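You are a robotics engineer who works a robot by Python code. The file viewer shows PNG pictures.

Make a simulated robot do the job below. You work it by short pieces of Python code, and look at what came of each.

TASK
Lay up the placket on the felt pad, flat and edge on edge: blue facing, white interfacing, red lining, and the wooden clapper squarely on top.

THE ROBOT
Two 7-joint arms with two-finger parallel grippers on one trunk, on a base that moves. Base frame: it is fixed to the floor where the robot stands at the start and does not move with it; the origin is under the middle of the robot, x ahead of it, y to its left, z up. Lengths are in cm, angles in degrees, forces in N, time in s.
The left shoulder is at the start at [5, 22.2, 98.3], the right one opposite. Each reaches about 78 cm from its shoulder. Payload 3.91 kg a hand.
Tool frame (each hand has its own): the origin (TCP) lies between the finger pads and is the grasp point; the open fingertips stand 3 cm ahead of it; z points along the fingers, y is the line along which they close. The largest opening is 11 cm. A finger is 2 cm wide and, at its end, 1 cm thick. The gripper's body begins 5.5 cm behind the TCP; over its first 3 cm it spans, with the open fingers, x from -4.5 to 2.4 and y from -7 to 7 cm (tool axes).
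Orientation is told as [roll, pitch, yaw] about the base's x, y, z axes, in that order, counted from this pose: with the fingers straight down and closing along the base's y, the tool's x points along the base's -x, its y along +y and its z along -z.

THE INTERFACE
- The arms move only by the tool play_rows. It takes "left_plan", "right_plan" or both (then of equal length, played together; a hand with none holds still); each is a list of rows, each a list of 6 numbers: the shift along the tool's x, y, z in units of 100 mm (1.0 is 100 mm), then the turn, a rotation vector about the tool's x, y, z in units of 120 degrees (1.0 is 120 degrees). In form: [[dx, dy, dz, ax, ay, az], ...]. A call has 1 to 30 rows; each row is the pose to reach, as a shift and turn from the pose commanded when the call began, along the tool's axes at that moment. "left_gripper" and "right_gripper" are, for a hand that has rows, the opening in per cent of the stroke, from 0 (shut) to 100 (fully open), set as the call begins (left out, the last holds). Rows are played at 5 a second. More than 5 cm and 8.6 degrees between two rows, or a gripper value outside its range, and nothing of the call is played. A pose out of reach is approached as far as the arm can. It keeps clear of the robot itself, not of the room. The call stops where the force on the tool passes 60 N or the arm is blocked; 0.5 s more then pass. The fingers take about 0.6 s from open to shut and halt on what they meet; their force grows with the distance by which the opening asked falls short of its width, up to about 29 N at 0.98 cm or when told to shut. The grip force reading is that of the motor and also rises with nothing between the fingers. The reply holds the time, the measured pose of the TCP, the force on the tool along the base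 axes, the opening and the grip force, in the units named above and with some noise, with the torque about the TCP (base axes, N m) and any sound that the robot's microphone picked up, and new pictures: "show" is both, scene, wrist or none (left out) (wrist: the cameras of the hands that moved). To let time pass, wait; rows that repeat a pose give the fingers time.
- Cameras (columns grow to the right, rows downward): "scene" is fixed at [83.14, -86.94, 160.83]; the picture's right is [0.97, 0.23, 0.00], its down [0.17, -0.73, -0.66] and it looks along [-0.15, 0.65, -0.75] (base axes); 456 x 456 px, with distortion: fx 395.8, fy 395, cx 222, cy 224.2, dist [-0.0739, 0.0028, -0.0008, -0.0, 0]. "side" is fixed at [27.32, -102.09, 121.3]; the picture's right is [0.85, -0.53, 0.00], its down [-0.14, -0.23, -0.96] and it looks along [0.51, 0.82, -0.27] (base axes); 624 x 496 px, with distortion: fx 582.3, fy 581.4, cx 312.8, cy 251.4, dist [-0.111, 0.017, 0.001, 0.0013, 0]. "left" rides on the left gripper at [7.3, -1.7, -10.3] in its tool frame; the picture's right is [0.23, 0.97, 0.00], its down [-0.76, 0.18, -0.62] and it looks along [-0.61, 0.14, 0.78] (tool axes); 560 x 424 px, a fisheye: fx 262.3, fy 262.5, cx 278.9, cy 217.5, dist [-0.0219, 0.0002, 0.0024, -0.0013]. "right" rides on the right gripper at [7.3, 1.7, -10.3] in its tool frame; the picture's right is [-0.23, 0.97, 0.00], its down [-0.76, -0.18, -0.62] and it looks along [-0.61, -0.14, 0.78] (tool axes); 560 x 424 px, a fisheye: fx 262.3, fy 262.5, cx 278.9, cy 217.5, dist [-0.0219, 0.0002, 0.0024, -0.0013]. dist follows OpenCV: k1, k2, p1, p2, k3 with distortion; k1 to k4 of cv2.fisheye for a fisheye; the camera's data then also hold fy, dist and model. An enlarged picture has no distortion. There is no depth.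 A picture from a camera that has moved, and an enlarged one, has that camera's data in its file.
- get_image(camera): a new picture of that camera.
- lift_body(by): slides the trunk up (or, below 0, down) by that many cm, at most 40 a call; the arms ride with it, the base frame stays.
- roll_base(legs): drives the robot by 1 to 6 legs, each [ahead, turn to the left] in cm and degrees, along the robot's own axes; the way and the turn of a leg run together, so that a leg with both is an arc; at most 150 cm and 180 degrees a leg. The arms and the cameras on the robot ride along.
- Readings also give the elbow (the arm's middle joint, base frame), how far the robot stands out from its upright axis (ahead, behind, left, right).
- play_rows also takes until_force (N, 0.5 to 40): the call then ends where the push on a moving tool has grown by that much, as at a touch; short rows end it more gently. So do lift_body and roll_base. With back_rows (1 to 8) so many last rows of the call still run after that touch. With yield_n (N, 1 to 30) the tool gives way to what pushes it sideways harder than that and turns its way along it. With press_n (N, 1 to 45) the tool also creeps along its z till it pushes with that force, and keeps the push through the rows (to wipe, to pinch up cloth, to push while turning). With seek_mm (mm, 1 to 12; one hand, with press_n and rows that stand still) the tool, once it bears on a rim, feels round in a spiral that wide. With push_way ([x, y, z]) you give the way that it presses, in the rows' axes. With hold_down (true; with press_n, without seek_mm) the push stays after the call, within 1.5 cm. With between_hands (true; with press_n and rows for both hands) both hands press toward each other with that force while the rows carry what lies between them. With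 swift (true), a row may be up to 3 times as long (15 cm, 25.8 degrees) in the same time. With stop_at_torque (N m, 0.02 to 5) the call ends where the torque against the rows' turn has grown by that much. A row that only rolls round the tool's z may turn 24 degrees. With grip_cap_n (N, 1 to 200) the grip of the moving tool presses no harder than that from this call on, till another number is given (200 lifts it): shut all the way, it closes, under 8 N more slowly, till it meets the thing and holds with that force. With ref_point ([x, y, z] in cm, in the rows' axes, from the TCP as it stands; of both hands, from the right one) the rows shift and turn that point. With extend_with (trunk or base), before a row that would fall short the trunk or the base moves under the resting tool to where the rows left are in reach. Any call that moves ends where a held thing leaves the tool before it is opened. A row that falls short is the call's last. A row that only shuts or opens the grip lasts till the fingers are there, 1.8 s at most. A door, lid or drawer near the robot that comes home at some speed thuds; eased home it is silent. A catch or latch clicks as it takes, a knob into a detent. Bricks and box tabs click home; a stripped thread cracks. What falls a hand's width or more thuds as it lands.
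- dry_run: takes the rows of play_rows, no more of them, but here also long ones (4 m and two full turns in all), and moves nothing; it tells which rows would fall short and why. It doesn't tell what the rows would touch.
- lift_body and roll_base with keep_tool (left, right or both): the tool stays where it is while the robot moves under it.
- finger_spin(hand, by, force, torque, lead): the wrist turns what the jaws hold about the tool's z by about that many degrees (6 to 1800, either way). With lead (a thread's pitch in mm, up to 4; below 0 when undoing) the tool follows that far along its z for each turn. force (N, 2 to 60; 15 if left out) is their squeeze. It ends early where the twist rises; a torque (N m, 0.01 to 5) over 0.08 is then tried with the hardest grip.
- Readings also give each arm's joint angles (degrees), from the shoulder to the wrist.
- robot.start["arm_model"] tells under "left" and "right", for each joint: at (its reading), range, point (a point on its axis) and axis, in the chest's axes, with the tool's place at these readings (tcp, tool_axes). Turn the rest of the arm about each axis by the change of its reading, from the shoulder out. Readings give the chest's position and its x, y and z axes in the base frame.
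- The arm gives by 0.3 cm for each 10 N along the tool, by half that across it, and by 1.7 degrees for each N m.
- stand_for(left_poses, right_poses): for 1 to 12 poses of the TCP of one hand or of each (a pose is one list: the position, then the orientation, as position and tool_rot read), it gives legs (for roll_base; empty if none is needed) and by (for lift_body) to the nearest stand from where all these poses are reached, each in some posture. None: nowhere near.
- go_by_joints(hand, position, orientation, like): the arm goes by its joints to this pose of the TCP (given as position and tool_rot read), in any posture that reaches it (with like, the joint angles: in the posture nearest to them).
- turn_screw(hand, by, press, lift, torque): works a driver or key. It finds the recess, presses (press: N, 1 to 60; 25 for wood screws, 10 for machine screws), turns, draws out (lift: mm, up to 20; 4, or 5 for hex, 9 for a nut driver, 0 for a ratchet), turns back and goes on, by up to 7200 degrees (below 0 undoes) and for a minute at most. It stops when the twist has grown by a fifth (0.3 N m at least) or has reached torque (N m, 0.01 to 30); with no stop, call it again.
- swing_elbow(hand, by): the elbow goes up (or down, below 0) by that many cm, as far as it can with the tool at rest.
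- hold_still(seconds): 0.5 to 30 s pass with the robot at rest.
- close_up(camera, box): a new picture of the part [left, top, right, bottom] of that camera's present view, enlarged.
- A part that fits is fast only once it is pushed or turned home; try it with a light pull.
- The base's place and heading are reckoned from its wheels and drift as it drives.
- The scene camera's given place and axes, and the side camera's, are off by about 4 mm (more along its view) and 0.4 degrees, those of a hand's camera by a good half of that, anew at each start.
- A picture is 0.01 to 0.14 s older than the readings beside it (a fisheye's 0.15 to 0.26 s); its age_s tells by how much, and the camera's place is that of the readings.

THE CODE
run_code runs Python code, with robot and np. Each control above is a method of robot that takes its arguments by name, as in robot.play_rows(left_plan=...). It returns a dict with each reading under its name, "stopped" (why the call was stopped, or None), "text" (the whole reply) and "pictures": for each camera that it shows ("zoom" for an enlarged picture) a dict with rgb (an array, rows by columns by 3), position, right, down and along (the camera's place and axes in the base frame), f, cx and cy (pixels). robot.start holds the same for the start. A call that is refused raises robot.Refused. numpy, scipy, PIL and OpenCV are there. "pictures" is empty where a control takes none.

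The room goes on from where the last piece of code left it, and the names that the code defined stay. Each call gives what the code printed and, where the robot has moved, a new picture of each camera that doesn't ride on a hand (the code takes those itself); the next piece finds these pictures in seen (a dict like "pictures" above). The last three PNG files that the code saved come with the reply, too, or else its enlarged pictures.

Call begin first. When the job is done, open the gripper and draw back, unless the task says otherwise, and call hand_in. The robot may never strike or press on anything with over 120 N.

Request:
begin()

```text
The code runs in /workdir/runs/start0.
time_s: 0.0
left_position: [36.9, 16.67, 108.97]
left_tool_rot: [0.0, -0.1, 0.0]
left_ft_force: [0.3, 0.8, 0.6]
left_ft_torque: [-0.02, 0.03, -0.03]
left_grip_width: 11.0
left_finger_force: 0.1
left_joint angles: [131.3, 37.4, -87.3, 91.1, -54.0, 115.2, -117.2]
left_elbow: [23.65, 38.43, 114.81]
right_position: [35.74, -18.65, 107.79]
right_tool_rot: [0.0, 0.0, 0.0]
right_ft_force: [0.2, -0.5, 0.6]
right_ft_torque: [0.0, -0.03, 0.03]
right_grip_width: 10.98
right_finger_force: 0.0
right_joint angles: [130.0, 42.3, -86.3, 96.3, -54.5, 115.2, -116.8]
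right_elbow: [22.82, -40.87, 113.47]
trunk travel left (down, up): [-22.5, 25.7]
robot x, y, heading: [0.03, -0.04, 0.1]
stands out: [41.3, 29.3, 45.0, 47.1]
chest position: [-0.04, 0.04, 98.32]
chest axes: [[1.0, 0.0, 0.0], [0.0, 1.0, 0.0], [0.0, 0.0, 1.0]]
at 0 s; pictures: scene, side
```

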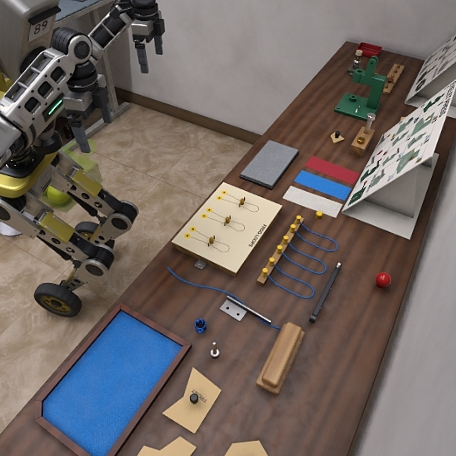

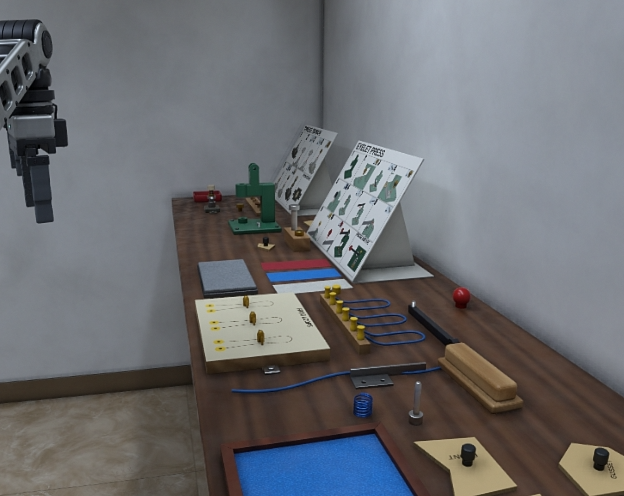

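```python
print(robot.start.keys())
for k,v in robot.start['pictures'].items():
    print(k,{a:b for a,b in v.items() if a!='rgb'})
print(robot.start['arm_model'])
z1=robot.close_up(camera='scene',box=[230,125,370,235])
z2=robot.close_up(camera='side',box=[180,235,380,315])
z3=robot.close_up(camera='scene',box=[235,305,335,405])
print(z1['text'])
for z in (z1,z2,z3):
    print({a:b for a,b in z['pictures']['zoom'].items() if a!='rgb'}, z['pictures']['zoom']['rgb'].shape)
```

```text
dict_keys(['stopped', 'text', 'time_s', 'left_position', 'left_tool_rot', 'left_ft_force', 'left_ft_torque', 'left_grip_width', 'left_finger_force', 'left_joint angles', 'left_elbow', 'right_position', 'right_tool_rot', 'right_ft_force', 'right_ft_torque', 'right_grip_width', 'right_finger_force', 'right_joint angles', 'right_elbow', 'trunk travel left (down, up)', 'robot x, y, heading', 'stands out', 'chest position', 'chest axes', 'pictures', 'arm_model'])
scene {'position': array([ 83.14, -86.94, 160.83]), 'right': array([0.973, 0.231, 0.   ]), 'down': array([ 0.1728, -0.7277, -0.6638]), 'along': array([-0.1533,  0.6458, -0.7479]), 'f': 395.8, 'cx': 222.0, 'cy': 224.2, 'fy': 395.0, 'dist': array([-0.0739,  0.0028, -0.0008, -0.    ,  0.    ]), 'model': 'radial', 'age_s': 0.056}
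right {'position': array([ 28.45, -16.89, 117.99]), 'right': array([ 2.264e-01,  9.740e-01, -2.000e-04]), 'down': array([ 0.7606, -0.1767,  0.6248]), 'along': array([ 0.6084, -0.1416, -0.7809]), 'f': 262.3, 'cx': 278.9, 'cy': 217.5, 'fy': 262.5, 'dist': array([-0.0219,  0.0002,  0.0024, -0.0013]), 'model': 'fisheye', 'age_s': 0.173}
left {'position': array([ 29.42,  14.94, 119.45]), 'right': array([-2.271e-01,  9.739e-01,  9.000e-04]), 'down': array([0.7611, 0.1769, 0.624 ]), 'along': array([ 0.6076,  0.1424, -0.7814]), 'f': 262.3, 'cx': 278.9, 'cy': 217.5, 'fy': 262.5, 'dist': array([-0.0219,  0.0002,  0.0024, -0.0013]), 'model': 'fisheye', 'age_s': 0.231}
side {'position': array([  27.32, -102.09,  121.3 ]), 'right': array([ 0.8485, -0.5292,  0.    ]), 'down': array([-0.1448, -0.2323, -0.9618]), 'along': array([ 0.509 ,  0.8161, -0.2737]), 'f': 582.3, 'cx': 312.8, 'cy': 251.4, 'fy': 581.4, 'dist': array([-0.111 ,  0.017 ,  0.001 ,  0.0013,  0.    ]), 'model': 'radial', 'age_s': 0.066}
{'left': {'at': [131.34, 37.35, -87.33, 91.06, -53.99, 115.16, -117.17], 'range': [[-66.0, 170.0], [-23.0, 147.0], [-147.0, 147.0], [2.0, 144.0], [-164.0, 164.0], [-115.0, 115.0], [-172.0, 172.0]], 'point': [[5.0, 15.78, 0.0], [5.0, 22.22, 0.0], [10.33, 27.64, 4.69], [23.61, 38.69, 16.5], [28.63, 32.46, 21.49], [36.72, 16.69, 29.82], [36.72, 16.69, 24.32]], 'axis': [[0.0, -1.0, 0.0], [-0.6606, 0.0, 0.7508], [-0.5968, -0.6067, -0.5251], [0.6811, -0.0371, -0.7313], [-0.4131, 0.8051, -0.4256], [0.8894, 0.457, 0.0013], [-0.0013, -0.0002, 1.0]], 'slides': [False, False, False, False, False, False, False], 'tcp': [36.74, 16.69, 10.82], 'tool_axes': [[-1.0, -0.0004, -0.0013], [-0.0004, 1.0, 0.0002], [0.0013, 0.0002, -1.0]]}, 'right': {'at': [129.98, 42.29, -86.26, 96.34, -54.5, 115.16, -116.75],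 'range': [[-66.0, 170.0], [-23.0, 147.0], [-147.0, 147.0], [2.0, 144.0], [-164.0, 164.0], [-115.0, 115.0], [-172.0, 172.0]], 'point': [[5.0, -15.78, 0.0], [5.0, -22.22, 0.0], [10.06, -28.23, 4.24], [22.82, -40.77, 15.11], [27.8, -34.5, 20.08], [35.77, -18.67, 28.43], [35.77, -18.67, 22.93]], 'axis': [[0.0, -1.0, 0.0], [0.6425, 0.0, -0.7663], [0.5669, -0.6728, 0.4753], [-0.6748, -0.0483, 0.7365], [0.407, 0.808, 0.4259], [-0.8931, 0.45, -0.0001], [0.0005, 0.0007, -1.0]], 'slides': [False, False, False, False, False, False, False], 'tcp': [35.78, -18.66, 9.43], 'tool_axes': [[-1.0, -0.0002, -0.0005], [-0.0002, 1.0, 0.0007], [0.0005, 0.0007, -1.0]]}}
3.21 times; it has an f, cx and cy of its own
{'position': array([ 83.14, -86.94, 160.83]), 'right': array([0.973, 0.231, 0.   ]), 'down': array([ 0.1728, -0.7277, -0.6638]), 'along': array([-0.1533,  0.6458, -0.7479]), 'f': 1268.6, 'cx': -25.7, 'cy': 371.9, 'age_s': 0.056} (456, 456, 3)
{'position': array([  27.32, -102.09,  121.3 ]), 'right': array([ 0.8485, -0.5292,  0.    ]), 'down': array([-0.1448, -0.2323, -0.9618]), 'along': array([ 0.509 ,  0.8161, -0.2737]), 'f': 1806.0, 'cx': 415.1, 'cy': 174.4, 'age_s': 0.066} (497, 624, 3)
{'position': array([ 83.14, -86.94, 160.83]), 'right': array([0.973, 0.231, 0.   ]), 'down': array([ 0.1728, -0.7277, -0.6638]), 'along': array([-0.1533,  0.6458, -0.7479]), 'f': 1730.7, 'cx': -53.3, 'cy': -355.3, 'age_s': 0.056} (456, 456, 3)
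at 0 s; pictures: 002_zoom.png, 003_zoom.png, 004_zoom.png
```

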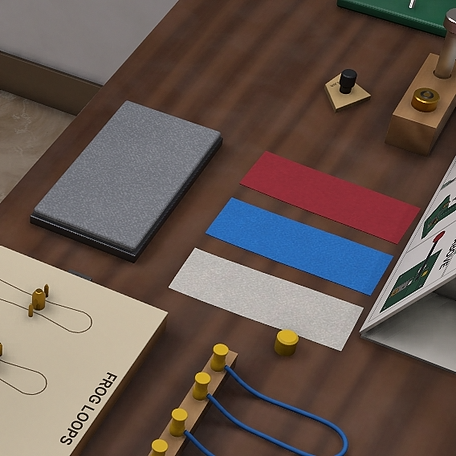

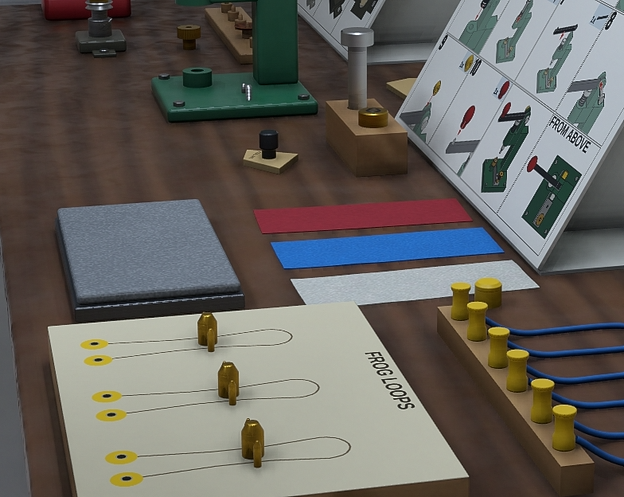

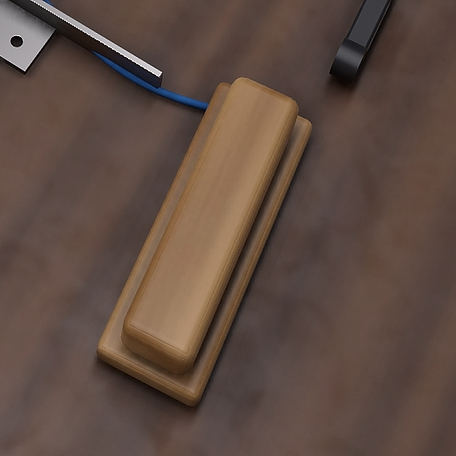

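```python
import cv2
from PIL import Image
from scipy.spatial.transform import Rotation as Rot
np.set_printoptions(precision=2,suppress=True,linewidth=160)
def ray(p,uv):
    uv=np.array(uv,float).reshape(-1,1,2)
    K=np.array([[p['f'],0,p['cx']],[0,p.get('fy',p['f']),p['cy']],[0,0,1.]])
    m=p.get('model')
    if m=='fisheye': n=cv2.fisheye.undistortPoints(uv,K,np.array(p['dist'],float))
    elif m=='radial': n=cv2.undistortPoints(uv,K,np.array(p['dist'],float))
    else: n=cv2.undistortPoints(uv,K,None)
    n=n.reshape(-1,2)
    d=n[:,:1]*np.array(p['right'])+n[:,1:]*np.array(p['down'])+np.array(p['along'])
    return d/np.linalg.norm(d,axis=1,keepdims=True)
def onz(p,uv,z):
    d=ray(p,uv);o=np.array(p['position'])
    return o+d*((z-o[2])/d[:,2:3])
def proj(p,X):
    X=np.array(X,float).reshape(-1,3)-p['position']
    c=np.stack([X@p['right'],X@p['down'],X@p['along']],1)
    K=np.array([[p['f'],0,p['cx']],[0,p.get('fy',p['f']),p['cy']],[0,0,1.]])
    m=p.get('model')
    if m=='fisheye': u,_=cv2.fisheye.projectPoints(c.reshape(-1,1,3),np.zeros(3),np.zeros(3),K,np.array(p['dist'],float))
    else: u,_=cv2.projectPoints(c,np.zeros(3),np.zeros(3),K,np.array(p['dist'],float) if m else None)
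    return u.reshape(-1,2)
def tri(obs):
    A=np.zeros((3,3));b=np.zeros(3);L=[]
    for p,uv in obs:
        d=ray(p,uv)[0];M=np.eye(3)-np.outer(d,d);A+=M;b+=M@p['position'];L.append((M,p['position']))
    X=np.linalg.solve(A,b)
    return X,[round(float(np.linalg.norm(M@(X-o))),2) for M,o in L]
Z1,Z2,Z3=[z['pictures']['zoom'] for z in (z1,z2,z3)]
pairs={'red nl':((266,151),(254,210)),'red nr':((240,184),(262,234)),'red fl':((420,208),(456,198)),'red fr':((398,243),(472,221)),
'blue nl':((232,197),(271,242)),'blue nr':((206,233),(283,269)),'blue fl':((393,256),(487,227)),'blue fr':((370,295),(504,252)),
'wh nl':((195,248),(291,279)),'wh nr':((168,287),(305,307)),'wh fl':((364,309),(520,260)),'wh fr':((341,351),(539,287)),
'pad nl':((127,101),(57,208)),'pad fl':((221,131),(198,199)),'pad fr':((135,249),(241,287)),'pad nr':((33,211),(77,297))}
for k,(a,b) in pairs.items(): print(k,*tri([(Z1,a),(Z2,b)]))
S=robot.start['pictures']
print('clap',tri([(S['scene'],(277,391)),(S['side'],(523,404))]))
Image.fromarray(np.hstack([S['left']['rgb'],S['right']['rgb']])).save('w.png')
```

```text
red nl [88.2  19.03 79.87] [0.19, 0.19]
red nr [86.11 13.53 79.71] [0.25, 0.25]
red fl [103.41  13.57  79.88] [0.11, 0.11]
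red fr [101.46   8.29  79.66] [0.14, 0.14]
blue nl [85.56 11.11 79.88] [0.19, 0.19]
blue nr [83.66  5.59 79.7 ] [0.23, 0.23]
blue fl [101.02   5.79  80.01] [0.0, 0.0]
blue fr [99.09  0.52 79.75] [0.14, 0.14]
wh nl [82.92  3.04 79.86] [0.2, 0.2]
wh nr [81.08 -2.53 79.81] [0.31, 0.31]
wh fl [98.64 -1.88 80.01] [0.03, 0.03]
wh fr [96.84 -7.   79.71] [0.16, 0.16]
pad nl [73.34 21.96 81.55] [0.36, 0.36]
pad fl [83.43 19.01 81.53] [0.18, 0.18]
pad fr [77.59  0.13 81.17] [0.16, 0.16]
pad nr [67.34  3.02 81.42] [0.31, 0.31]
clap (array([ 87.78, -58.62,  80.26]), [0.25, 0.25])
at 0 s; pictures: w.png
```

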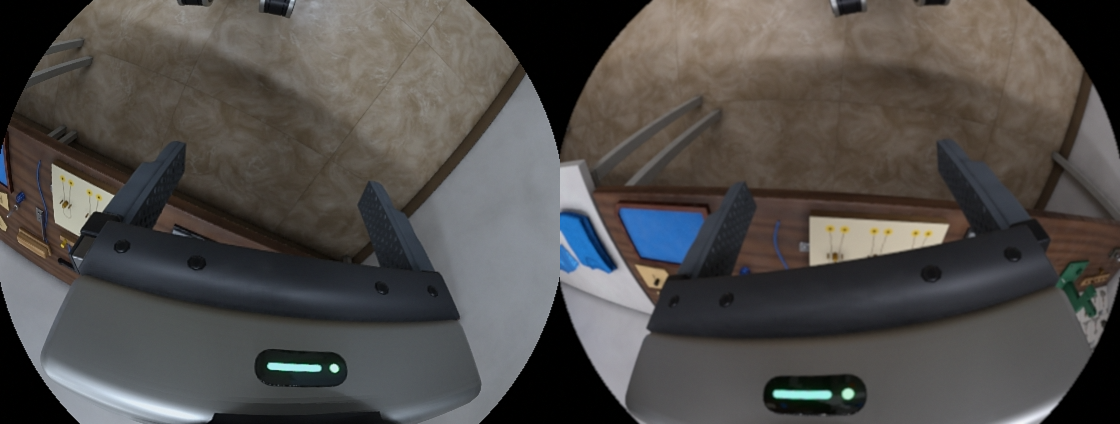

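```python
def topview(p,x0,x1,y0,y1,z,s,ang=0,org=(0,0),grid=5):
    # image up = +x', left=+y' in frame rotated by ang about org
    xs=np.arange(x1,x0,-1/s);ys=np.arange(y1,y0,-1/s)
    Y,X=np.meshgrid(ys,xs)
    c,sn=np.cos(np.radians(ang)),np.sin(np.radians(ang))
    P=np.stack([org[0]+c*X-sn*Y,org[1]+sn*X+c*Y,np.full_like(X,z)],-1).reshape(-1,3)
    u=proj(p,P).reshape(len(xs),len(ys),2).astype(np.float32)
    im=cv2.remap(np.ascontiguousarray(p['rgb']),u[...,0],u[...,1],cv2.INTER_CUBIC)
    if grid:
        for x in np.arange(np.ceil(x0/grid)*grid,x1,grid):
            r=int(round((x1-x)*s));cv2.line(im,(0,r),(8,r),(255,255,0),1);cv2.putText(im,'%g'%x,(8,r+4),0,0.35,(255,255,0),1)
            for y in np.arange(np.ceil(y0/grid)*grid,y1,grid):
                cv2.circle(im,(int(round((y1-y)*s)),r),1,(0,255,0),-1)
        for y in np.arange(np.ceil(y0/grid)*grid,y1,grid):
            cc=int(round((y1-y)*s));cv2.putText(im,'%g'%y,(cc-8,12),0,0.35,(255,255,0),1)
    return im
Image.fromarray(topview(S['scene'],20,140,-90,70,79.8,6,grid=10)).save('t.png')
z=robot.close_up(camera='scene',box=[0,100,240,340])
z=robot.close_up(camera='side',box=[290,120,450,300])
```

```text
at 0 s; pictures: t.png
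```

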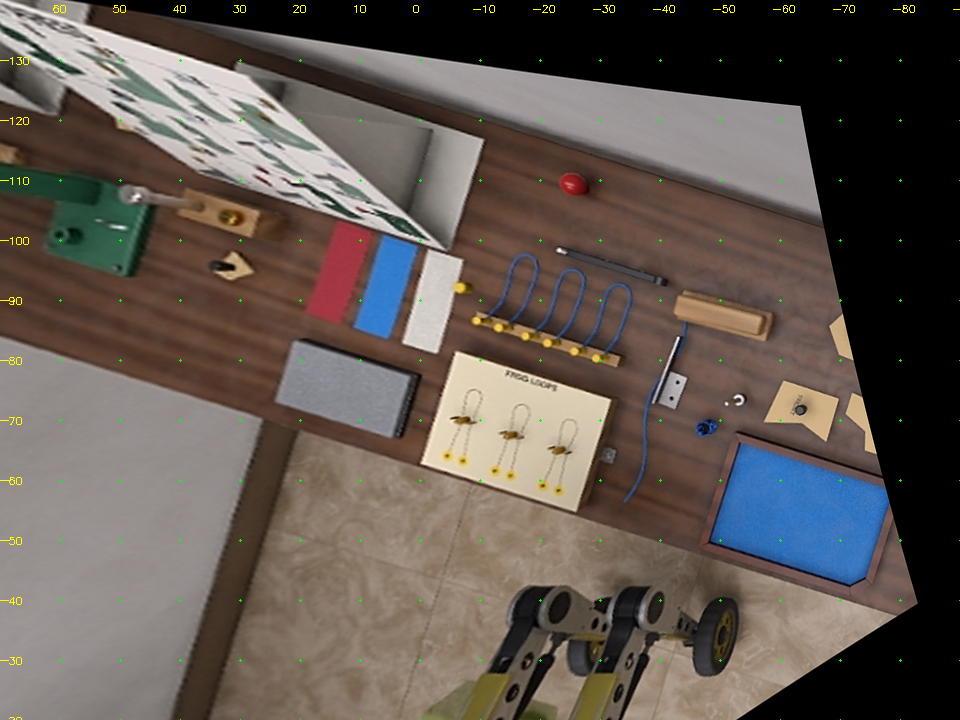

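```python
z=robot.close_up(camera='scene',box=[0,90,230,320])
Zr=z['pictures']['zoom']
z=robot.close_up(camera='right',box=[0,60,280,280])
Zt=z['pictures']['zoom']
print(Zt['position'])
def ony(p,uv,y):
    d=ray(p,uv);o=np.array(p['position']);return o+d*((y-o[1])/d[:,1:2])
for n,uv in [('wheel',(58,299)),('knee',(125,217)),('knee2',(95,165))]:
    for y in (-22,-15,15,22): print(n,y,ony(S['scene'],uv,y))
print('table legs',onz(S['right'],[(142,100),(160,113)],0))
```

```text
[ 28.45 -16.89 117.99]
wheel -22 [[ -1.1  -22.    21.56]]
wheel -15 [[-10.19 -15.     6.55]]
wheel 15 [[-49.1   15.   -57.79]]
wheel 22 [[-58.18  22.   -72.81]]
knee -22 [[ 40.44 -22.    81.49]]
knee -15 [[ 35.84 -15.    72.94]]
knee 15 [[16.11 15.   36.28]]
knee 22 [[11.51 22.   27.73]]
knee2 -22 [[ 35.98 -22.    99.08]]
knee2 -15 [[ 30.9  -15.    92.42]]
knee2 15 [[ 9.12 15.   63.89]]
knee2 22 [[ 4.03 22.   57.24]]
table legs [[ 33.99 -86.63   0.  ]
 [ 43.98 -79.86   0.  ]]
at 0 s; pictures: 007_zoom.png, 008_zoom.png
```

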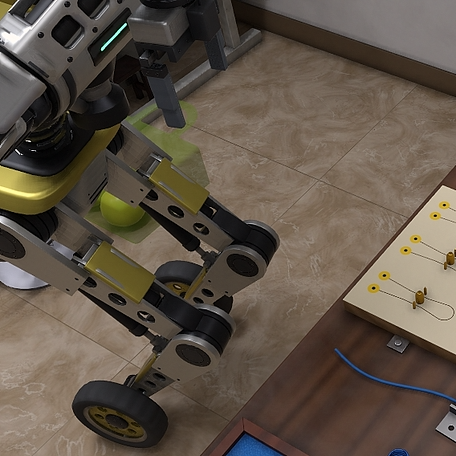

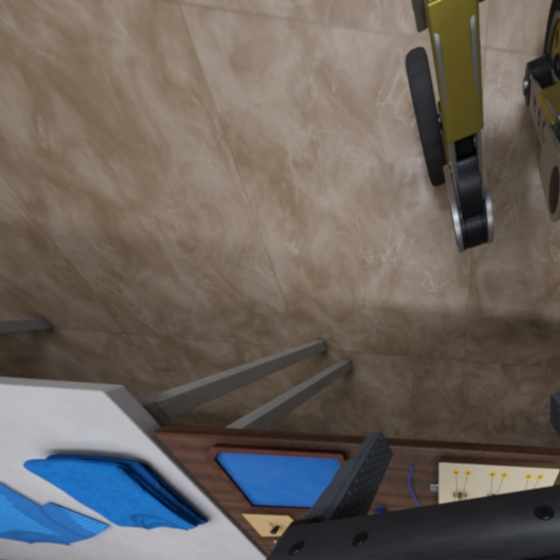

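```python
print(onz(S['scene'],[(60,205),(100,185),(115,115)],0))
r=robot.roll_base(legs=[[0,44],[37,0],[0,-60.8],[12,0]])
print(r['text'])
```

```text
[[-43.93  44.76   0.  ]
 [-28.43  65.68   0.  ]
 [-50.53 137.79   0.  ]]
time_s: 8.2
left_position: [78.03, 26.02, 109.06]
left_tool_rot: [0.0, -0.1, -18.6]
left_ft_force: [1.2, 0.4, 0.0]
left_ft_torque: [-0.02, 0.03, 0.02]
left_grip_width: 11.0
left_finger_force: 0.1
left_joint angles: [131.3, 37.3, -87.2, 91.1, -54.0, 115.2, -117.1]
left_elbow: [72.84, 51.1, 114.73]
right_position: [65.88, -7.14, 107.65]
right_tool_rot: [0.0, 0.0, -18.5]
right_ft_force: [-0.3, -0.3, -0.3]
right_ft_torque: [0.0, 0.01, 0.03]
right_grip_width: 10.98
right_finger_force: 0.0
right_joint angles: [129.9, 42.2, -86.2, 96.3, -54.5, 115.2, -116.7]
right_elbow: [46.34, -24.15, 113.32]
trunk travel left (down, up): [-22.5, 25.7]
robot x, y, heading: [37.49, 21.8, -18.6]
stands out: [41.3, 29.3, 45.0, 47.1]
chest position: [37.91, 21.92, 98.31]
chest axes: [[0.9478, -0.3189, -0.0002], [0.3189, 0.9478, 0.0], [0.0002, -0.0001, 1.0]]
at 8 s; pictures: scene, side
```

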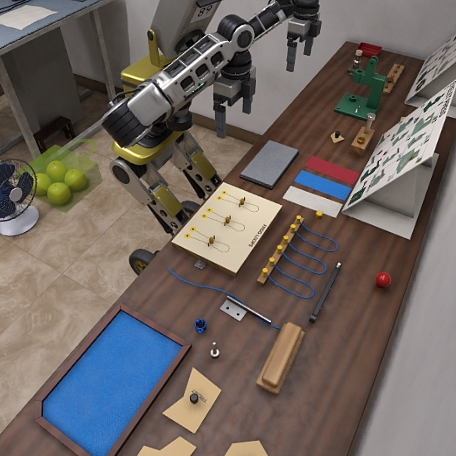

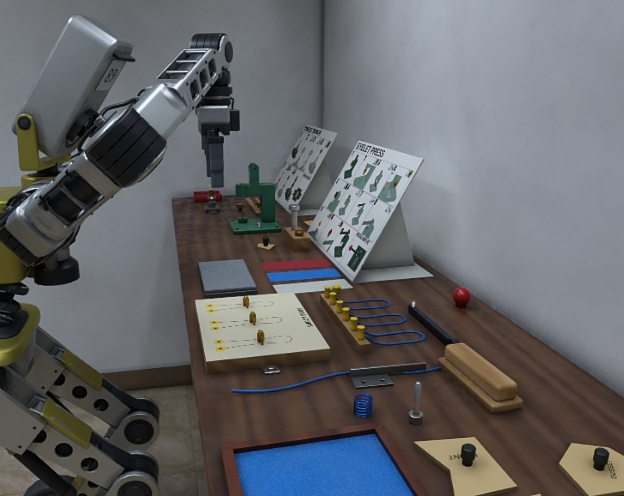

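```python
r=robot.roll_base(legs=[[7,1.5]])
print(r['text'])
R0=np.diag([-1.,1,-1])
def RM(rpy): return Rot.from_euler('xyz',rpy,degrees=True).as_matrix()@R0
def RPY(R): return Rot.from_matrix(R@R0.T).as_euler('xyz',degrees=True)
last=r
def state():
    global last
    last=robot.hold_still(seconds=0.5);return last
def pose(h,r=None):
    r=r or last
    return np.array(r[h+'_position'],float),RM(r[h+'_tool_rot'])
cmd={h:pose(h) for h in('left','right')}
def rows_for(h,wps,step=3.0,astep=7.5,start=None):
    p0,Rr=start or cmd[h]
    rows=[];pa,Ra=p0,Rr
    for w in wps:
        pb=np.array(w[0],float);Rb=Ra if w[1] is None else (RM(w[1]) if np.ndim(w[1])==1 else w[1])
        rv=Rot.from_matrix(Ra.T@Rb).as_rotvec()
        n=max(1,int(np.ceil(max(np.linalg.norm(pb-pa)/step,np.degrees(np.linalg.norm(rv))/astep)-1e-6)))
        for i in range(1,n+1):
            rows.append((pa+(pb-pa)*i/n,Ra@Rot.from_rotvec(rv*i/n).as_matrix()))
        pa,Ra=pb,Rb
    return rows
def rel(ref,rows):
    p0,Rr=ref
    return [list(map(float,np.r_[Rr.T@(p-p0)/10,np.degrees(Rot.from_matrix(Rr.T@R).as_rotvec())/120])) for p,R in rows]
def brief(r,h):
    print(h,'t',r['time_s'],'pos',r[h+'_position'],'rot',r[h+'_tool_rot'],'F',r[h+'_ft_force'],'w',r[h+'_grip_width'],'gf',r[h+'_finger_force'],'stop',r['stopped'])
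def move(h,wps,grip=None,step=3.0,astep=7.5,verbose=True,**kw):
    global last
    rows=rows_for(h,wps,step,astep)
    while rows:
        ch,rows=rows[:30],rows[30:]
        a={h+'_plan':rel(cmd[h],ch)}
        if grip is not None:a[h+'_gripper']=grip
        last=robot.play_rows(**a,**kw)
        pm,Rm=pose(h)
        if last['stopped'] or 'press_n' in kw or np.linalg.norm(pm-ch[-1][0])>0.8:
            cmd[h]=(pm,Rm if last['stopped'] and False else ch[-1][1]) if np.degrees(Rot.from_matrix(Rm.T@ch[-1][1]).magnitude())<2 else (pm,Rm)
            if verbose: print(last['text'])
            break
        cmd[h]=ch[-1]
    if verbose: brief(last,h)
    return last
def dry(h,wps):
    rows=rows_for(h,wps,100,100)
    print(robot.dry_run(**{h+'_plan':rel(cmd[h],rows)})['text'])
def pic(c):
    r=robot.get_image(camera=c);return r['pictures'][c]
def save(im,n): Image.fromarray(im).save(n)
PL,PR=pic('left'),pic('right')
save(np.hstack([PL['rgb'],PR['rgb']]),'w.png')
```

```text
time_s: 9.4
left_position: [84.37, 24.77, 109.0]
left_tool_rot: [0.1, -0.1, -17.1]
left_ft_force: [-0.6, 0.3, -0.8]
left_ft_torque: [0.0, -0.02, -0.01]
left_grip_width: 11.0
left_finger_force: 0.1
left_joint angles: [131.3, 37.3, -87.2, 91.1, -54.0, 115.2, -117.1]
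left_elbow: [78.44, 49.62, 114.95]
right_position: [73.0, -8.62, 107.65]
right_tool_rot: [0.0, 0.0, -17.2]
right_ft_force: [-0.3, -0.1, 0.0]
right_ft_torque: [-0.01, -0.01, -0.03]
right_grip_width: 10.98
right_finger_force: 0.1
right_joint angles: [129.9, 42.2, -86.2, 96.3, -54.5, 115.2, -116.7]
right_elbow: [54.15, -26.05, 113.5]
trunk travel left (down, up): [-22.5, 25.7]
robot x, y, heading: [44.2, 19.69, -17.4]
stands out: [41.3, 29.3, 45.0, 47.1]
chest position: [44.33, 19.82, 98.25]
chest axes: [[0.9554, -0.2954, -0.0003], [0.2954, 0.9554, 0.0], [0.0003, -0.0001, 1.0]]
at 9 s; pictures: scene, side, w.png
```

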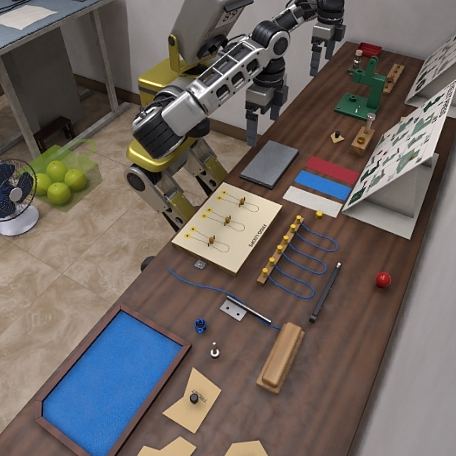

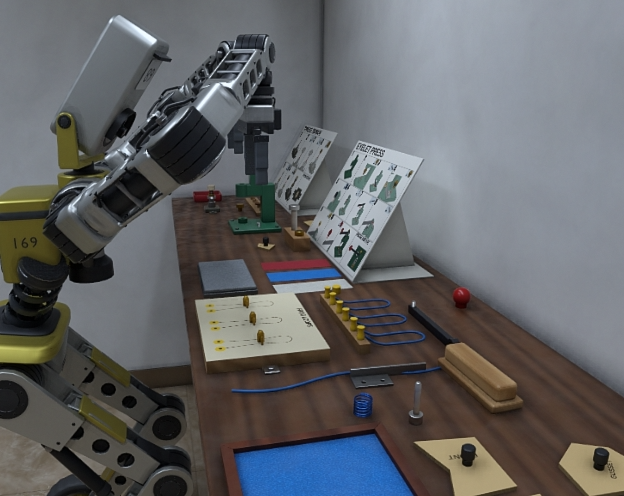

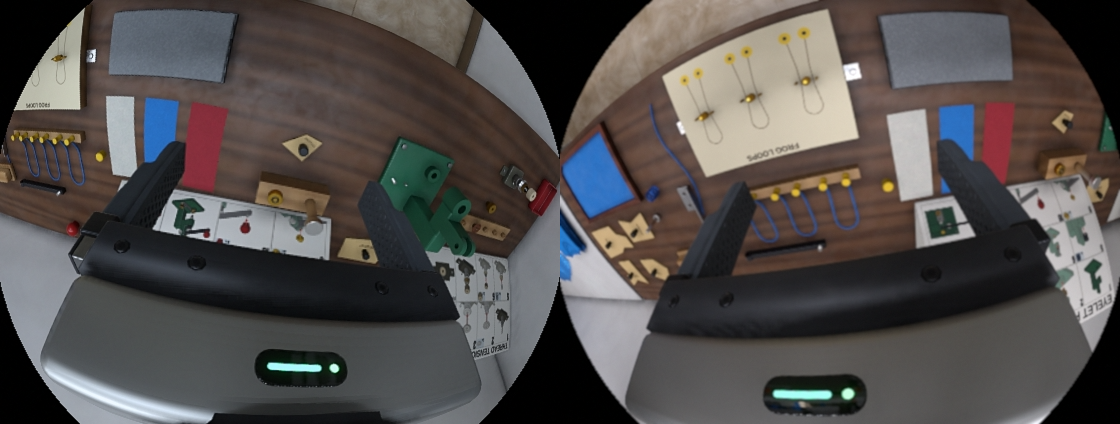

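```python
TA=-17.0;ORG=np.array([75.4,11.0])
def T(u,v,z):
    c,s=np.cos(np.radians(TA)),np.sin(np.radians(TA))
    return np.array([ORG[0]+c*u-s*v,ORG[1]+s*u+c*v,z])
def UV(X):
    X=np.array(X,float);c,s=np.cos(np.radians(TA)),np.sin(np.radians(TA))
    d=X[...,:2]-ORG
    return np.concatenate([np.stack([c*d[...,0]+s*d[...,1],-s*d[...,0]+c*d[...,1]],-1),X[...,2:]],-1)
def tv(p,u0=-10,u1=30,v0=-20,v1=20,z=79.8,s=14,grid=5): return topview(p,u0,u1,v0,v1,z,s,TA,ORG,grid)
save(np.hstack([tv(PL),tv(PR)]),'t.png')
print(UV(cmd['left'][0]),UV(cmd['right'][0]))
for h,sg in(('right',1),('left',-1)):
  for v in(-8,0,8):
    dry(h,[(T(17.7,v,95),[0,0,TA+sg*90]),(T(17.7,v,82.8),None),(T(17.7,v,95),None),(T(0,0,95),[0,0,TA]),(T(0,0,84),None)])
```

```text
[  4.55  15.79 109.  ] [  3.44 -19.46 107.65]
right hand would fall short: row 1, 2, 3, 4 (row 1: joint 6, 7 at its end (1 is at the shoulder); short by 8.3 cm and 34.0 degrees; another posture of the arm reaches the last pose; with extend_with the robot looks for a place from which the rows are in reach)
right hand would fall short: row 1, 2, 3, 4 (row 1: joint 6, 7 at its end (1 is at the shoulder); short by 9.2 cm and 31.0 degrees; another posture of the arm reaches the last pose; with extend_with the robot looks for a place from which the rows are in reach)
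right hand would fall short: row 1, 2, 3, 4 (row 1: joint 6, 7 at its end (1 is at the shoulder); short by 10.9 cm and 30.0 degrees; another posture of the arm reaches the last pose; with extend_with the robot looks for a place from which the rows are in reach)
left hand would fall short: row 1, 2, 3, 4 (row 1: joint 6, 7 at its end (1 is at the shoulder); short by 10.1 cm and 30.0 degrees; another posture of the arm reaches the last pose; with extend_with the robot looks for a place from which the rows are in reach)
left hand would fall short: row 1, 2, 3, 4 (row 1: joint 6, 7 at its end (1 is at the shoulder); short by 8.6 cm and 32.0 degrees; another posture of the arm reaches the last pose; with extend_with the robot looks for a place from which the rows are in reach)
left hand would fall short: row 1, 2, 3, 4 (row 1: joint 6, 7 at its end (1 is at the shoulder); short by 7.9 cm and 35.0 degrees; another posture of the arm reaches the last pose; with extend_with the robot looks for a place from which the rows are in reach)
at 9 s; pictures: scene, side, t.png
```

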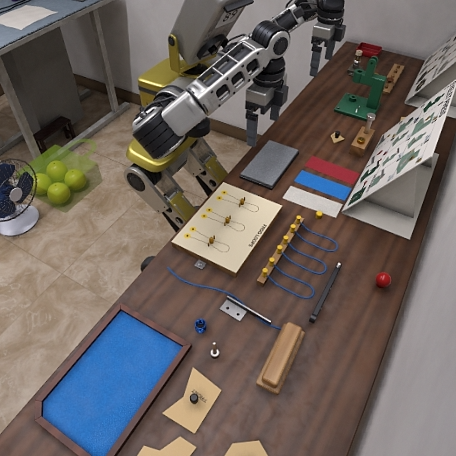

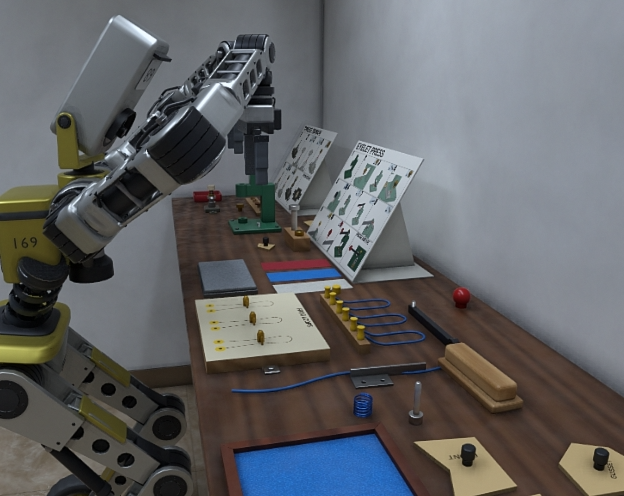

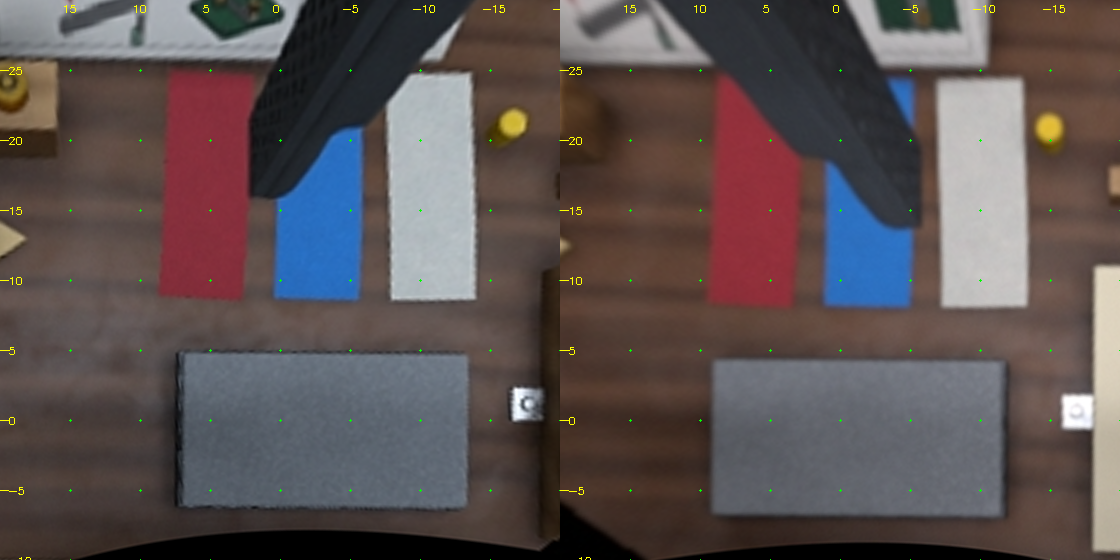

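```python
last=robot.lift_body(by=8);cmd={h:(pose(h)[0],RM([0,0,TA])) for h in('left','right')}
move('left',[(T(2,27,108),[0,0,TA])])
for v in(-10.5,-2,6):
    dry('right',[(T(10,v,100),[0,0,TA-45]),(T(16.5,v,97),[0,0,TA-90]),(T(16.5,v,82.8),None),(T(16.5,v,97),None),(T(-1,-2,97),[0,0,TA]),(T(-1,-2,84),None)])
```

```text
left t 12.4 pos [85.26, 36.23, 107.9] rot [0.0, -0.1, -17.1] F [-0.9, -0.2, -0.6] w 11.0 gf 0.1 stop None
every row is in reach
every row is in reach
every row is in reach
at 12 s; pictures: scene, side
```

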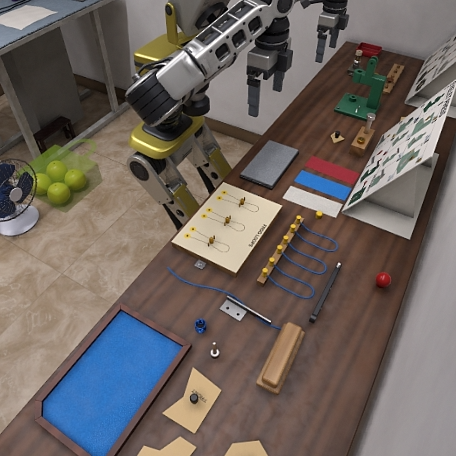

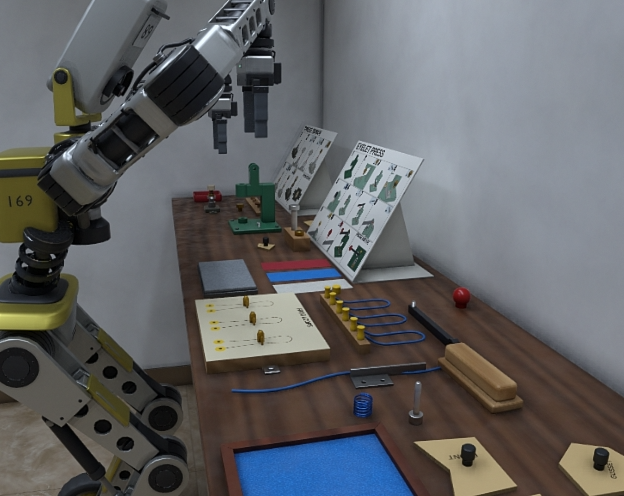

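```python
move('right',[(T(3,-2,100),[0,0,TA]),(T(4,-2,93),None)])
state();P1=pic('right')
move('right',[(T(10,-4,97),[0,0,TA-45]),(T(16,-8,94),[0,0,TA-90])])
state();P2=pic('right')
print(last['text'])
save(np.hstack([P1['rgb'],P2['rgb']]),'w.png')
save(np.hstack([tv(P1,z=81.4),tv(P2)]),'t.png')
```

```text
right t 14.9 pos [78.59, 8.08, 93.13] rot [0.0, 0.0, -17.2] F [-0.4, 0.2, 1.0] w 10.98 gf 0.0 stop None
right t 18.3 pos [88.37, -1.18, 93.98] rot [0.0, 0.3, -107.4] F [0.1, 0.5, -0.1] w 10.98 gf 0.1 stop None
time_s: 18.8
left_position: [85.28, 36.24, 107.95]
left_tool_rot: [0.1, -0.1, -17.1]
left_ft_force: [-0.3, -0.1, 0.2]
left_mean force: [-0.16, -0.2, -0.24]
left_ft_torque: [-0.01, -0.01, -0.01]
left_grip_width: 11.0
left_finger_force: 0.0
left_joint angles: [136.1, 62.9, -103.2, 111.5, -60.0, 108.2, -128.9]
left_elbow: [73.9, 60.77, 117.2]
right_position: [88.37, -1.18, 93.99]
right_tool_rot: [0.2, 0.3, -107.3]
right_ft_force: [-0.2, 0.9, 0.2]
right_mean force: [-0.3, -0.16, 0.28]
right_ft_torque: [0.0, -0.02, 0.01]
right_grip_width: 10.98
right_finger_force: 0.0
right_joint angles: [117.5, 17.8, -117.2, 84.0, -61.2, 76.3, -33.5]
right_elbow: [65.29, -17.95, 118.69]
trunk travel left (down, up): [-30.5, 17.7]
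robot x, y, heading: [44.23, 19.68, -17.4]
stands out: [55.1, 29.3, 54.5, 36.8]
chest position: [44.5, 19.72, 106.23]
chest axes: [[0.9554, -0.2953, 0.0], [0.2953, 0.9554, 0.0], [0.0, 0.0, 1.0]]
at 19 s; pictures: scene, side, w.png, t.png
```

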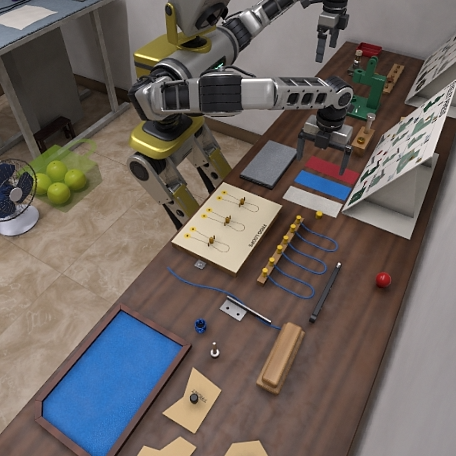

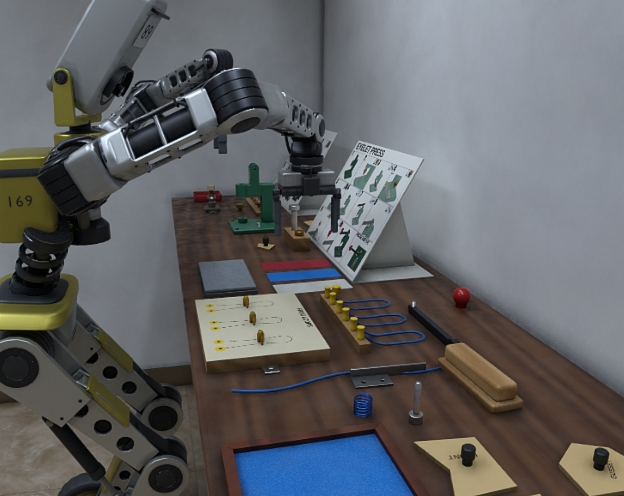

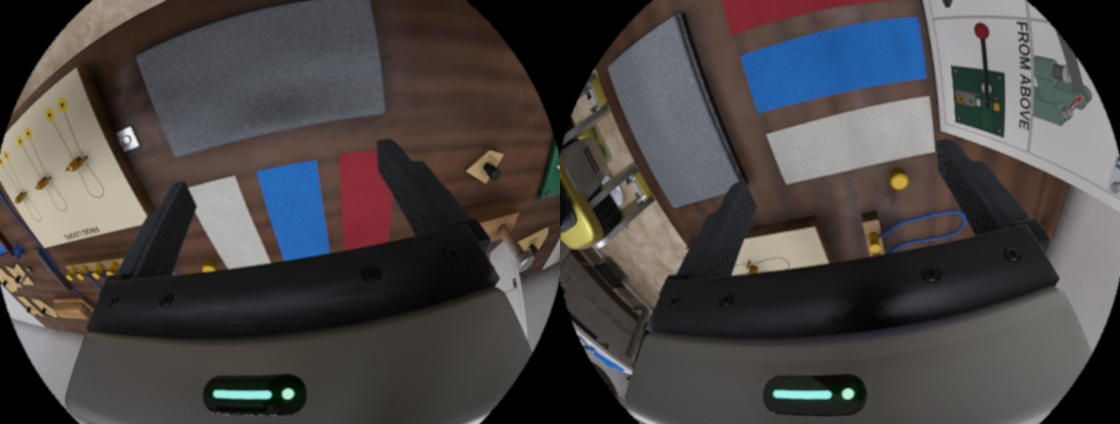

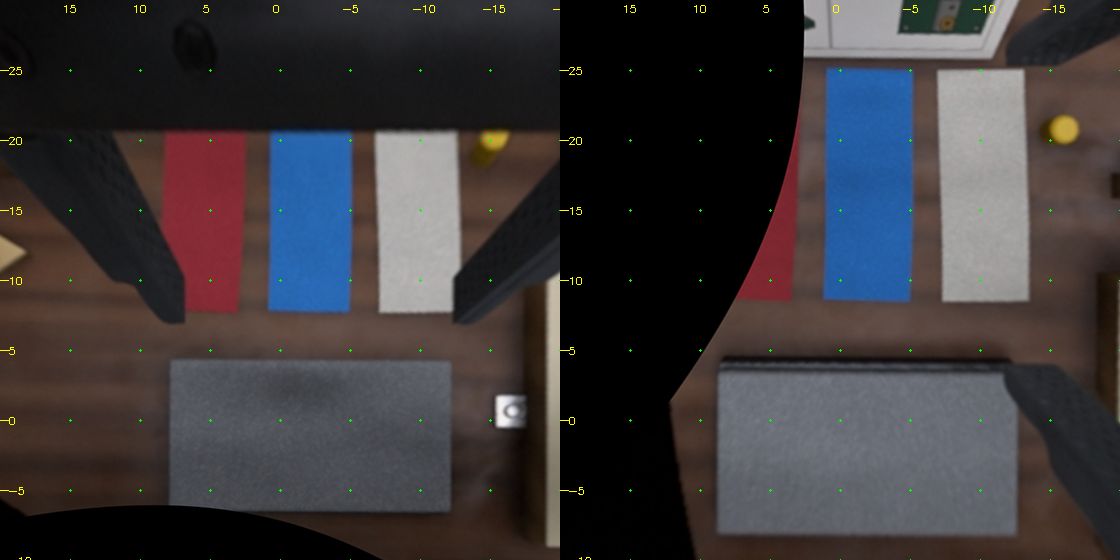

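```python
views=[P1,P2]
for u,v,z,yw in [(16,-4,90,-90),(15,1,90,-90),(16,2,97,-135),(10,-2,98,-170),(17,-2,97,-45),(19,-2,98,0),(8,-2,100,0),(0,-2,96,-30),(-1,-8,95,-90)]:
    move('right',[(T(u,v,z),[0,0,TA+yw])],verbose=False);state();brief(last,'right');views.append(pic('right'))
ims=[tv(p,s=8) for p in views]+[np.zeros((320,320,3),np.uint8)]
save(np.vstack([np.hstack(ims[i:i+4]) for i in (0,4,8)]),'t.png')
```

```text
right t 20.1 pos [89.41, 2.6, 90.17] rot [0.2, 0.3, -107.2] F [0.0, 0.8, 0.0] w 10.98 gf 0.1 stop None
right t 21.5 pos [90.11, 7.61, 90.08] rot [0.2, 0.3, -107.2] F [-0.4, 0.9, 0.5] w 10.98 gf 0.0 stop None
right t 23.5 pos [91.18, 8.24, 97.11] rot [-0.1, 0.4, -152.0] F [-0.3, 0.0, 0.1] w 10.98 gf 0.0 stop None
right t 25.4 pos [84.34, 5.99, 98.03] rot [0.0, 0.2, 173.0] F [0.1, 0.8, 0.0] w 10.98 gf 0.1 stop None
right t 29.8 pos [91.15, 4.18, 97.0] rot [-0.1, 0.1, -62.1] F [-1.3, -0.2, 0.1] w 10.98 gf 0.1 stop None
right t 31.8 pos [92.95, 3.51, 98.03] rot [0.0, 0.2, -17.2] F [-0.2, -0.4, 0.3] w 10.98 gf 0.1 stop None
right t 33.5 pos [82.63, 6.82, 100.13] rot [0.1, 0.1, -17.1] F [0.2, 0.0, 0.4] w 10.98 gf 0.0 stop None
right t 35.2 pos [74.79, 9.22, 96.07] rot [-0.1, -0.1, -47.1] F [-0.3, -0.1, -0.3] w 10.98 gf 0.0 stop None
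right t 37.7 pos [72.09, 3.8, 94.83] rot [0.1, 0.1, -107.1] F [0.2, -0.2, 0.2] w 10.98 gf 0.0 stop None
at 38 s; pictures: scene, side, t.png
```

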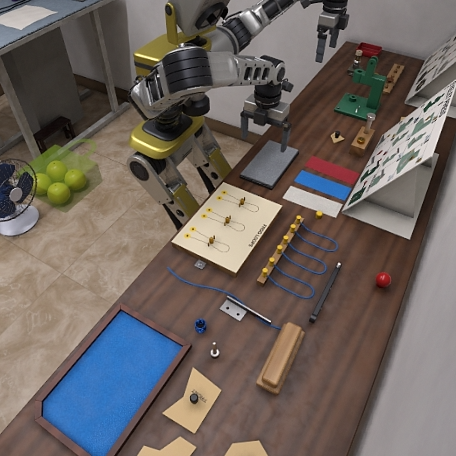

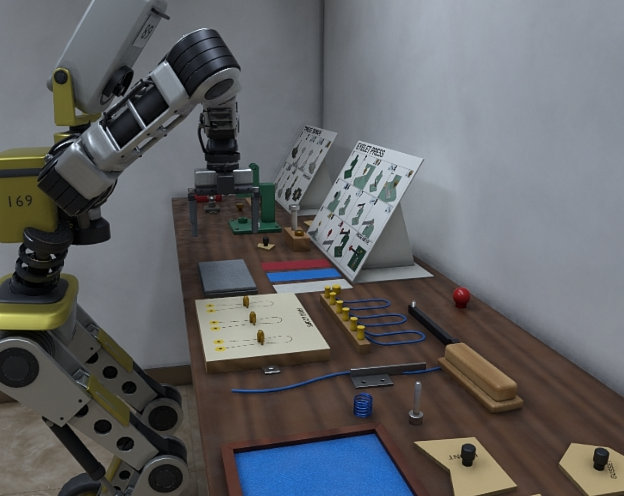

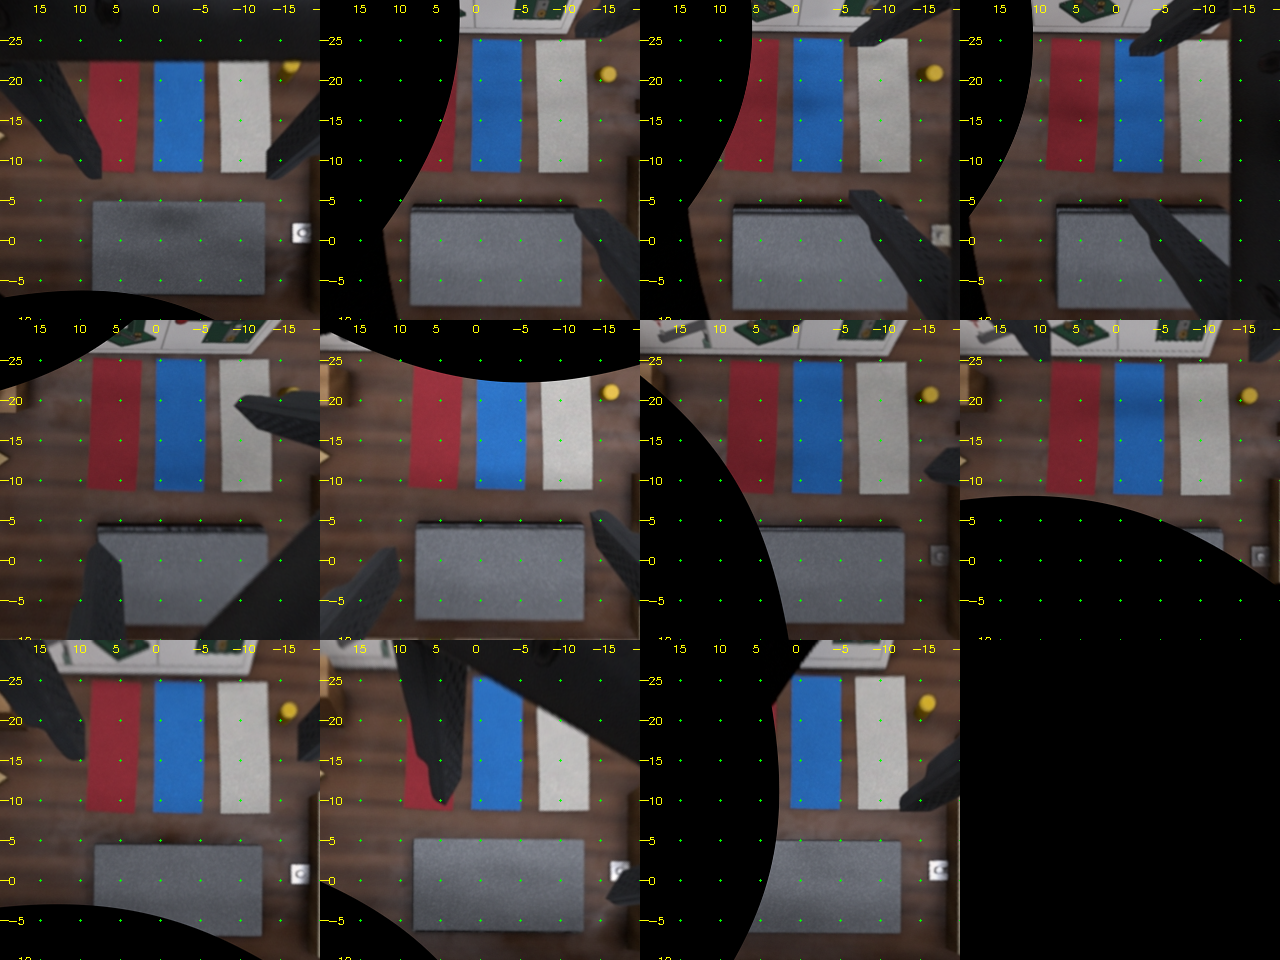

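```python
from scipy.optimize import least_squares
from scipy.ndimage import map_coordinates, gaussian_filter1d
def corr(p,c):
    q=dict(p);M=np.stack([p['right'],p['down'],p['along']],1)
    U,_,Vt=np.linalg.svd(M);M=U@Vt
    q['position']=p['position']+M@c[:3];M2=M@Rot.from_rotvec(np.radians(c[3:6])).as_matrix()
    q['right'],q['down'],q['along']=M2.T
    return q
def Tn(P):
    P=np.array(P,float);c,s=np.cos(np.radians(TA)),np.sin(np.radians(TA))
    return np.stack([ORG[0]+c*P[...,0]-s*P[...,1],ORG[1]+s*P[...,0]+c*P[...,1],P[...,2]],-1)
def sides(R):
    u,v,a,L,W=R[:5];e=np.array([np.cos(np.radians(a)),np.sin(np.radians(a))]);n=np.array([-e[1],e[0]]);c=np.array([u,v])
    return [(c+n*W/2,n,e,L),(c-n*W/2,-n,e,L),(c+e*L/2,e,n,W),(c-e*L/2,-e,n,W)]
def score(rgb,col):
    r,g,b=[rgb[...,i].astype(float) for i in range(3)]
    return {'blue':b-r,'red':r-g-0.5*(g-b),'white':(g+b)/2,'pad':b-0.3*r}[col]
def edgepts(p,R,z,col,rng=0.7,thr=18,sc=None):
    im=score(p['rgb'],col) if sc is None else sc;out=[]
    s=np.arange(-rng,rng+1e-6,0.04)
    for k,(c,n,e,L) in enumerate(sides(R)):
        for t in np.arange(-L/2+0.6,L/2-0.5,0.6):
            P=c+e*t+s[:,None]*n
            X=Tn(np.c_[P,np.full(len(s),z)]);u=proj(p,X)
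            H,Wd=im.shape
            if u.min()<3 or u[:,0].max()>Wd-4 or u[:,1].max()>H-4: continue
            val=map_coordinates(im,[u[:,1],u[:,0]],order=1)
            o=p['rgb'][int(u[-1,1]),int(u[-1,0])].astype(int)
            if sc is None and o[0]-o[2]<5: continue
            g=-np.gradient(gaussian_filter1d(val,2));i=int(np.argmax(g))
            if i<4 or i>len(s)-5: continue
            if val[max(0,i-8)]-val[min(len(s)-1,i+8)]<thr: continue
            w=np.clip(g[max(0,i-5):i+6]-0.5*g[i],0,None);ii=(w*np.arange(max(0,i-5),min(len(s),i+6))).sum()/w.sum()
            out.append((k,np.interp(ii,np.arange(len(s)),u[:,0]),np.interp(ii,np.arange(len(s)),u[:,1])))
    return np.array(out).reshape(-1,3)
def edgeres(p,E,R,z):
    if len(E)==0: return np.zeros(0)
    P=UV(onz(p,E[:,1:],z))[:,:2];sd=sides(R)
    C=np.array([s[0] for s in sd])[E[:,0].astype(int)];N=np.array([s[1] for s in sd])[E[:,0].astype(int)]
    return ((P-C)*N).sum(1)
cols=['blue','white','red','pad']
x=np.r_[np.zeros(6),80.0,81.6, 16.7,-2.3,-1,16.2,6.1, 16.7,-10.3,1,16.2,6.1, 16.7,5.7,-2,16.2,6.1, -1.1,-2.2,90,20,11]
for it in range(3):
    E={(i,j):edgepts(corr(p,x[:6]),x[8+5*j:13+5*j],x[7 if j==3 else 6],c) for i,p in enumerate(views) for j,c in enumerate(cols)}
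    def f(x):
        qs=[corr(p,x[:6]) for p in views]
        return np.concatenate([edgeres(qs[i],e,x[8+5*j:13+5*j],x[7 if j==3 else 6])*(0.4 if j==3 else 1) for (i,j),e in E.items()]+[x[:6]*0.3])
    s=least_squares(f,x,loss='soft_l1',f_scale=0.05);x=s.x
    print(len(s.fun),np.median(abs(s.fun)),x[:8]);print(x[8:].reshape(4,5))
CR=x[:6].copy();RECT={c:x[8+5*j:13+5*j].copy() for j,c in enumerate(cols)};ZT,ZP=x[6],x[7]
```

```text
2481 0.026034718799324008 [-0.07 -0.    0.93  0.21 -0.12  0.15 79.72 81.29]
[[ 16.68  -2.46  -0.72  16.05   6.02]
 [ 16.59 -10.44   1.29  16.04   6.06]
 [ 16.75   5.51  -2.76  16.01   5.99]
 [ -0.71  -2.23  89.45  19.47  10.55]]
2447 0.026335864887407995 [-0.08  0.01  0.91  0.17 -0.1   0.18 79.76 81.28]
[[ 16.69  -2.46  -0.72  16.07   6.02]
 [ 16.59 -10.44   1.24  16.06   6.06]
 [ 16.76   5.51  -2.77  16.02   5.99]
 [ -0.71  -2.24  89.45  19.49  10.6 ]]
2456 0.026381253012673758 [-0.08  0.01  0.91  0.17 -0.1   0.18 79.76 81.28]
[[ 16.69  -2.46  -0.72  16.07   6.02]
 [ 16.6  -10.44   1.24  16.06   6.06]
 [ 16.77   5.51  -2.77  16.03   5.99]
 [ -0.7   -2.23  89.43  19.48  10.6 ]]
at 38 s; pictures: none, as the robot has not moved
```

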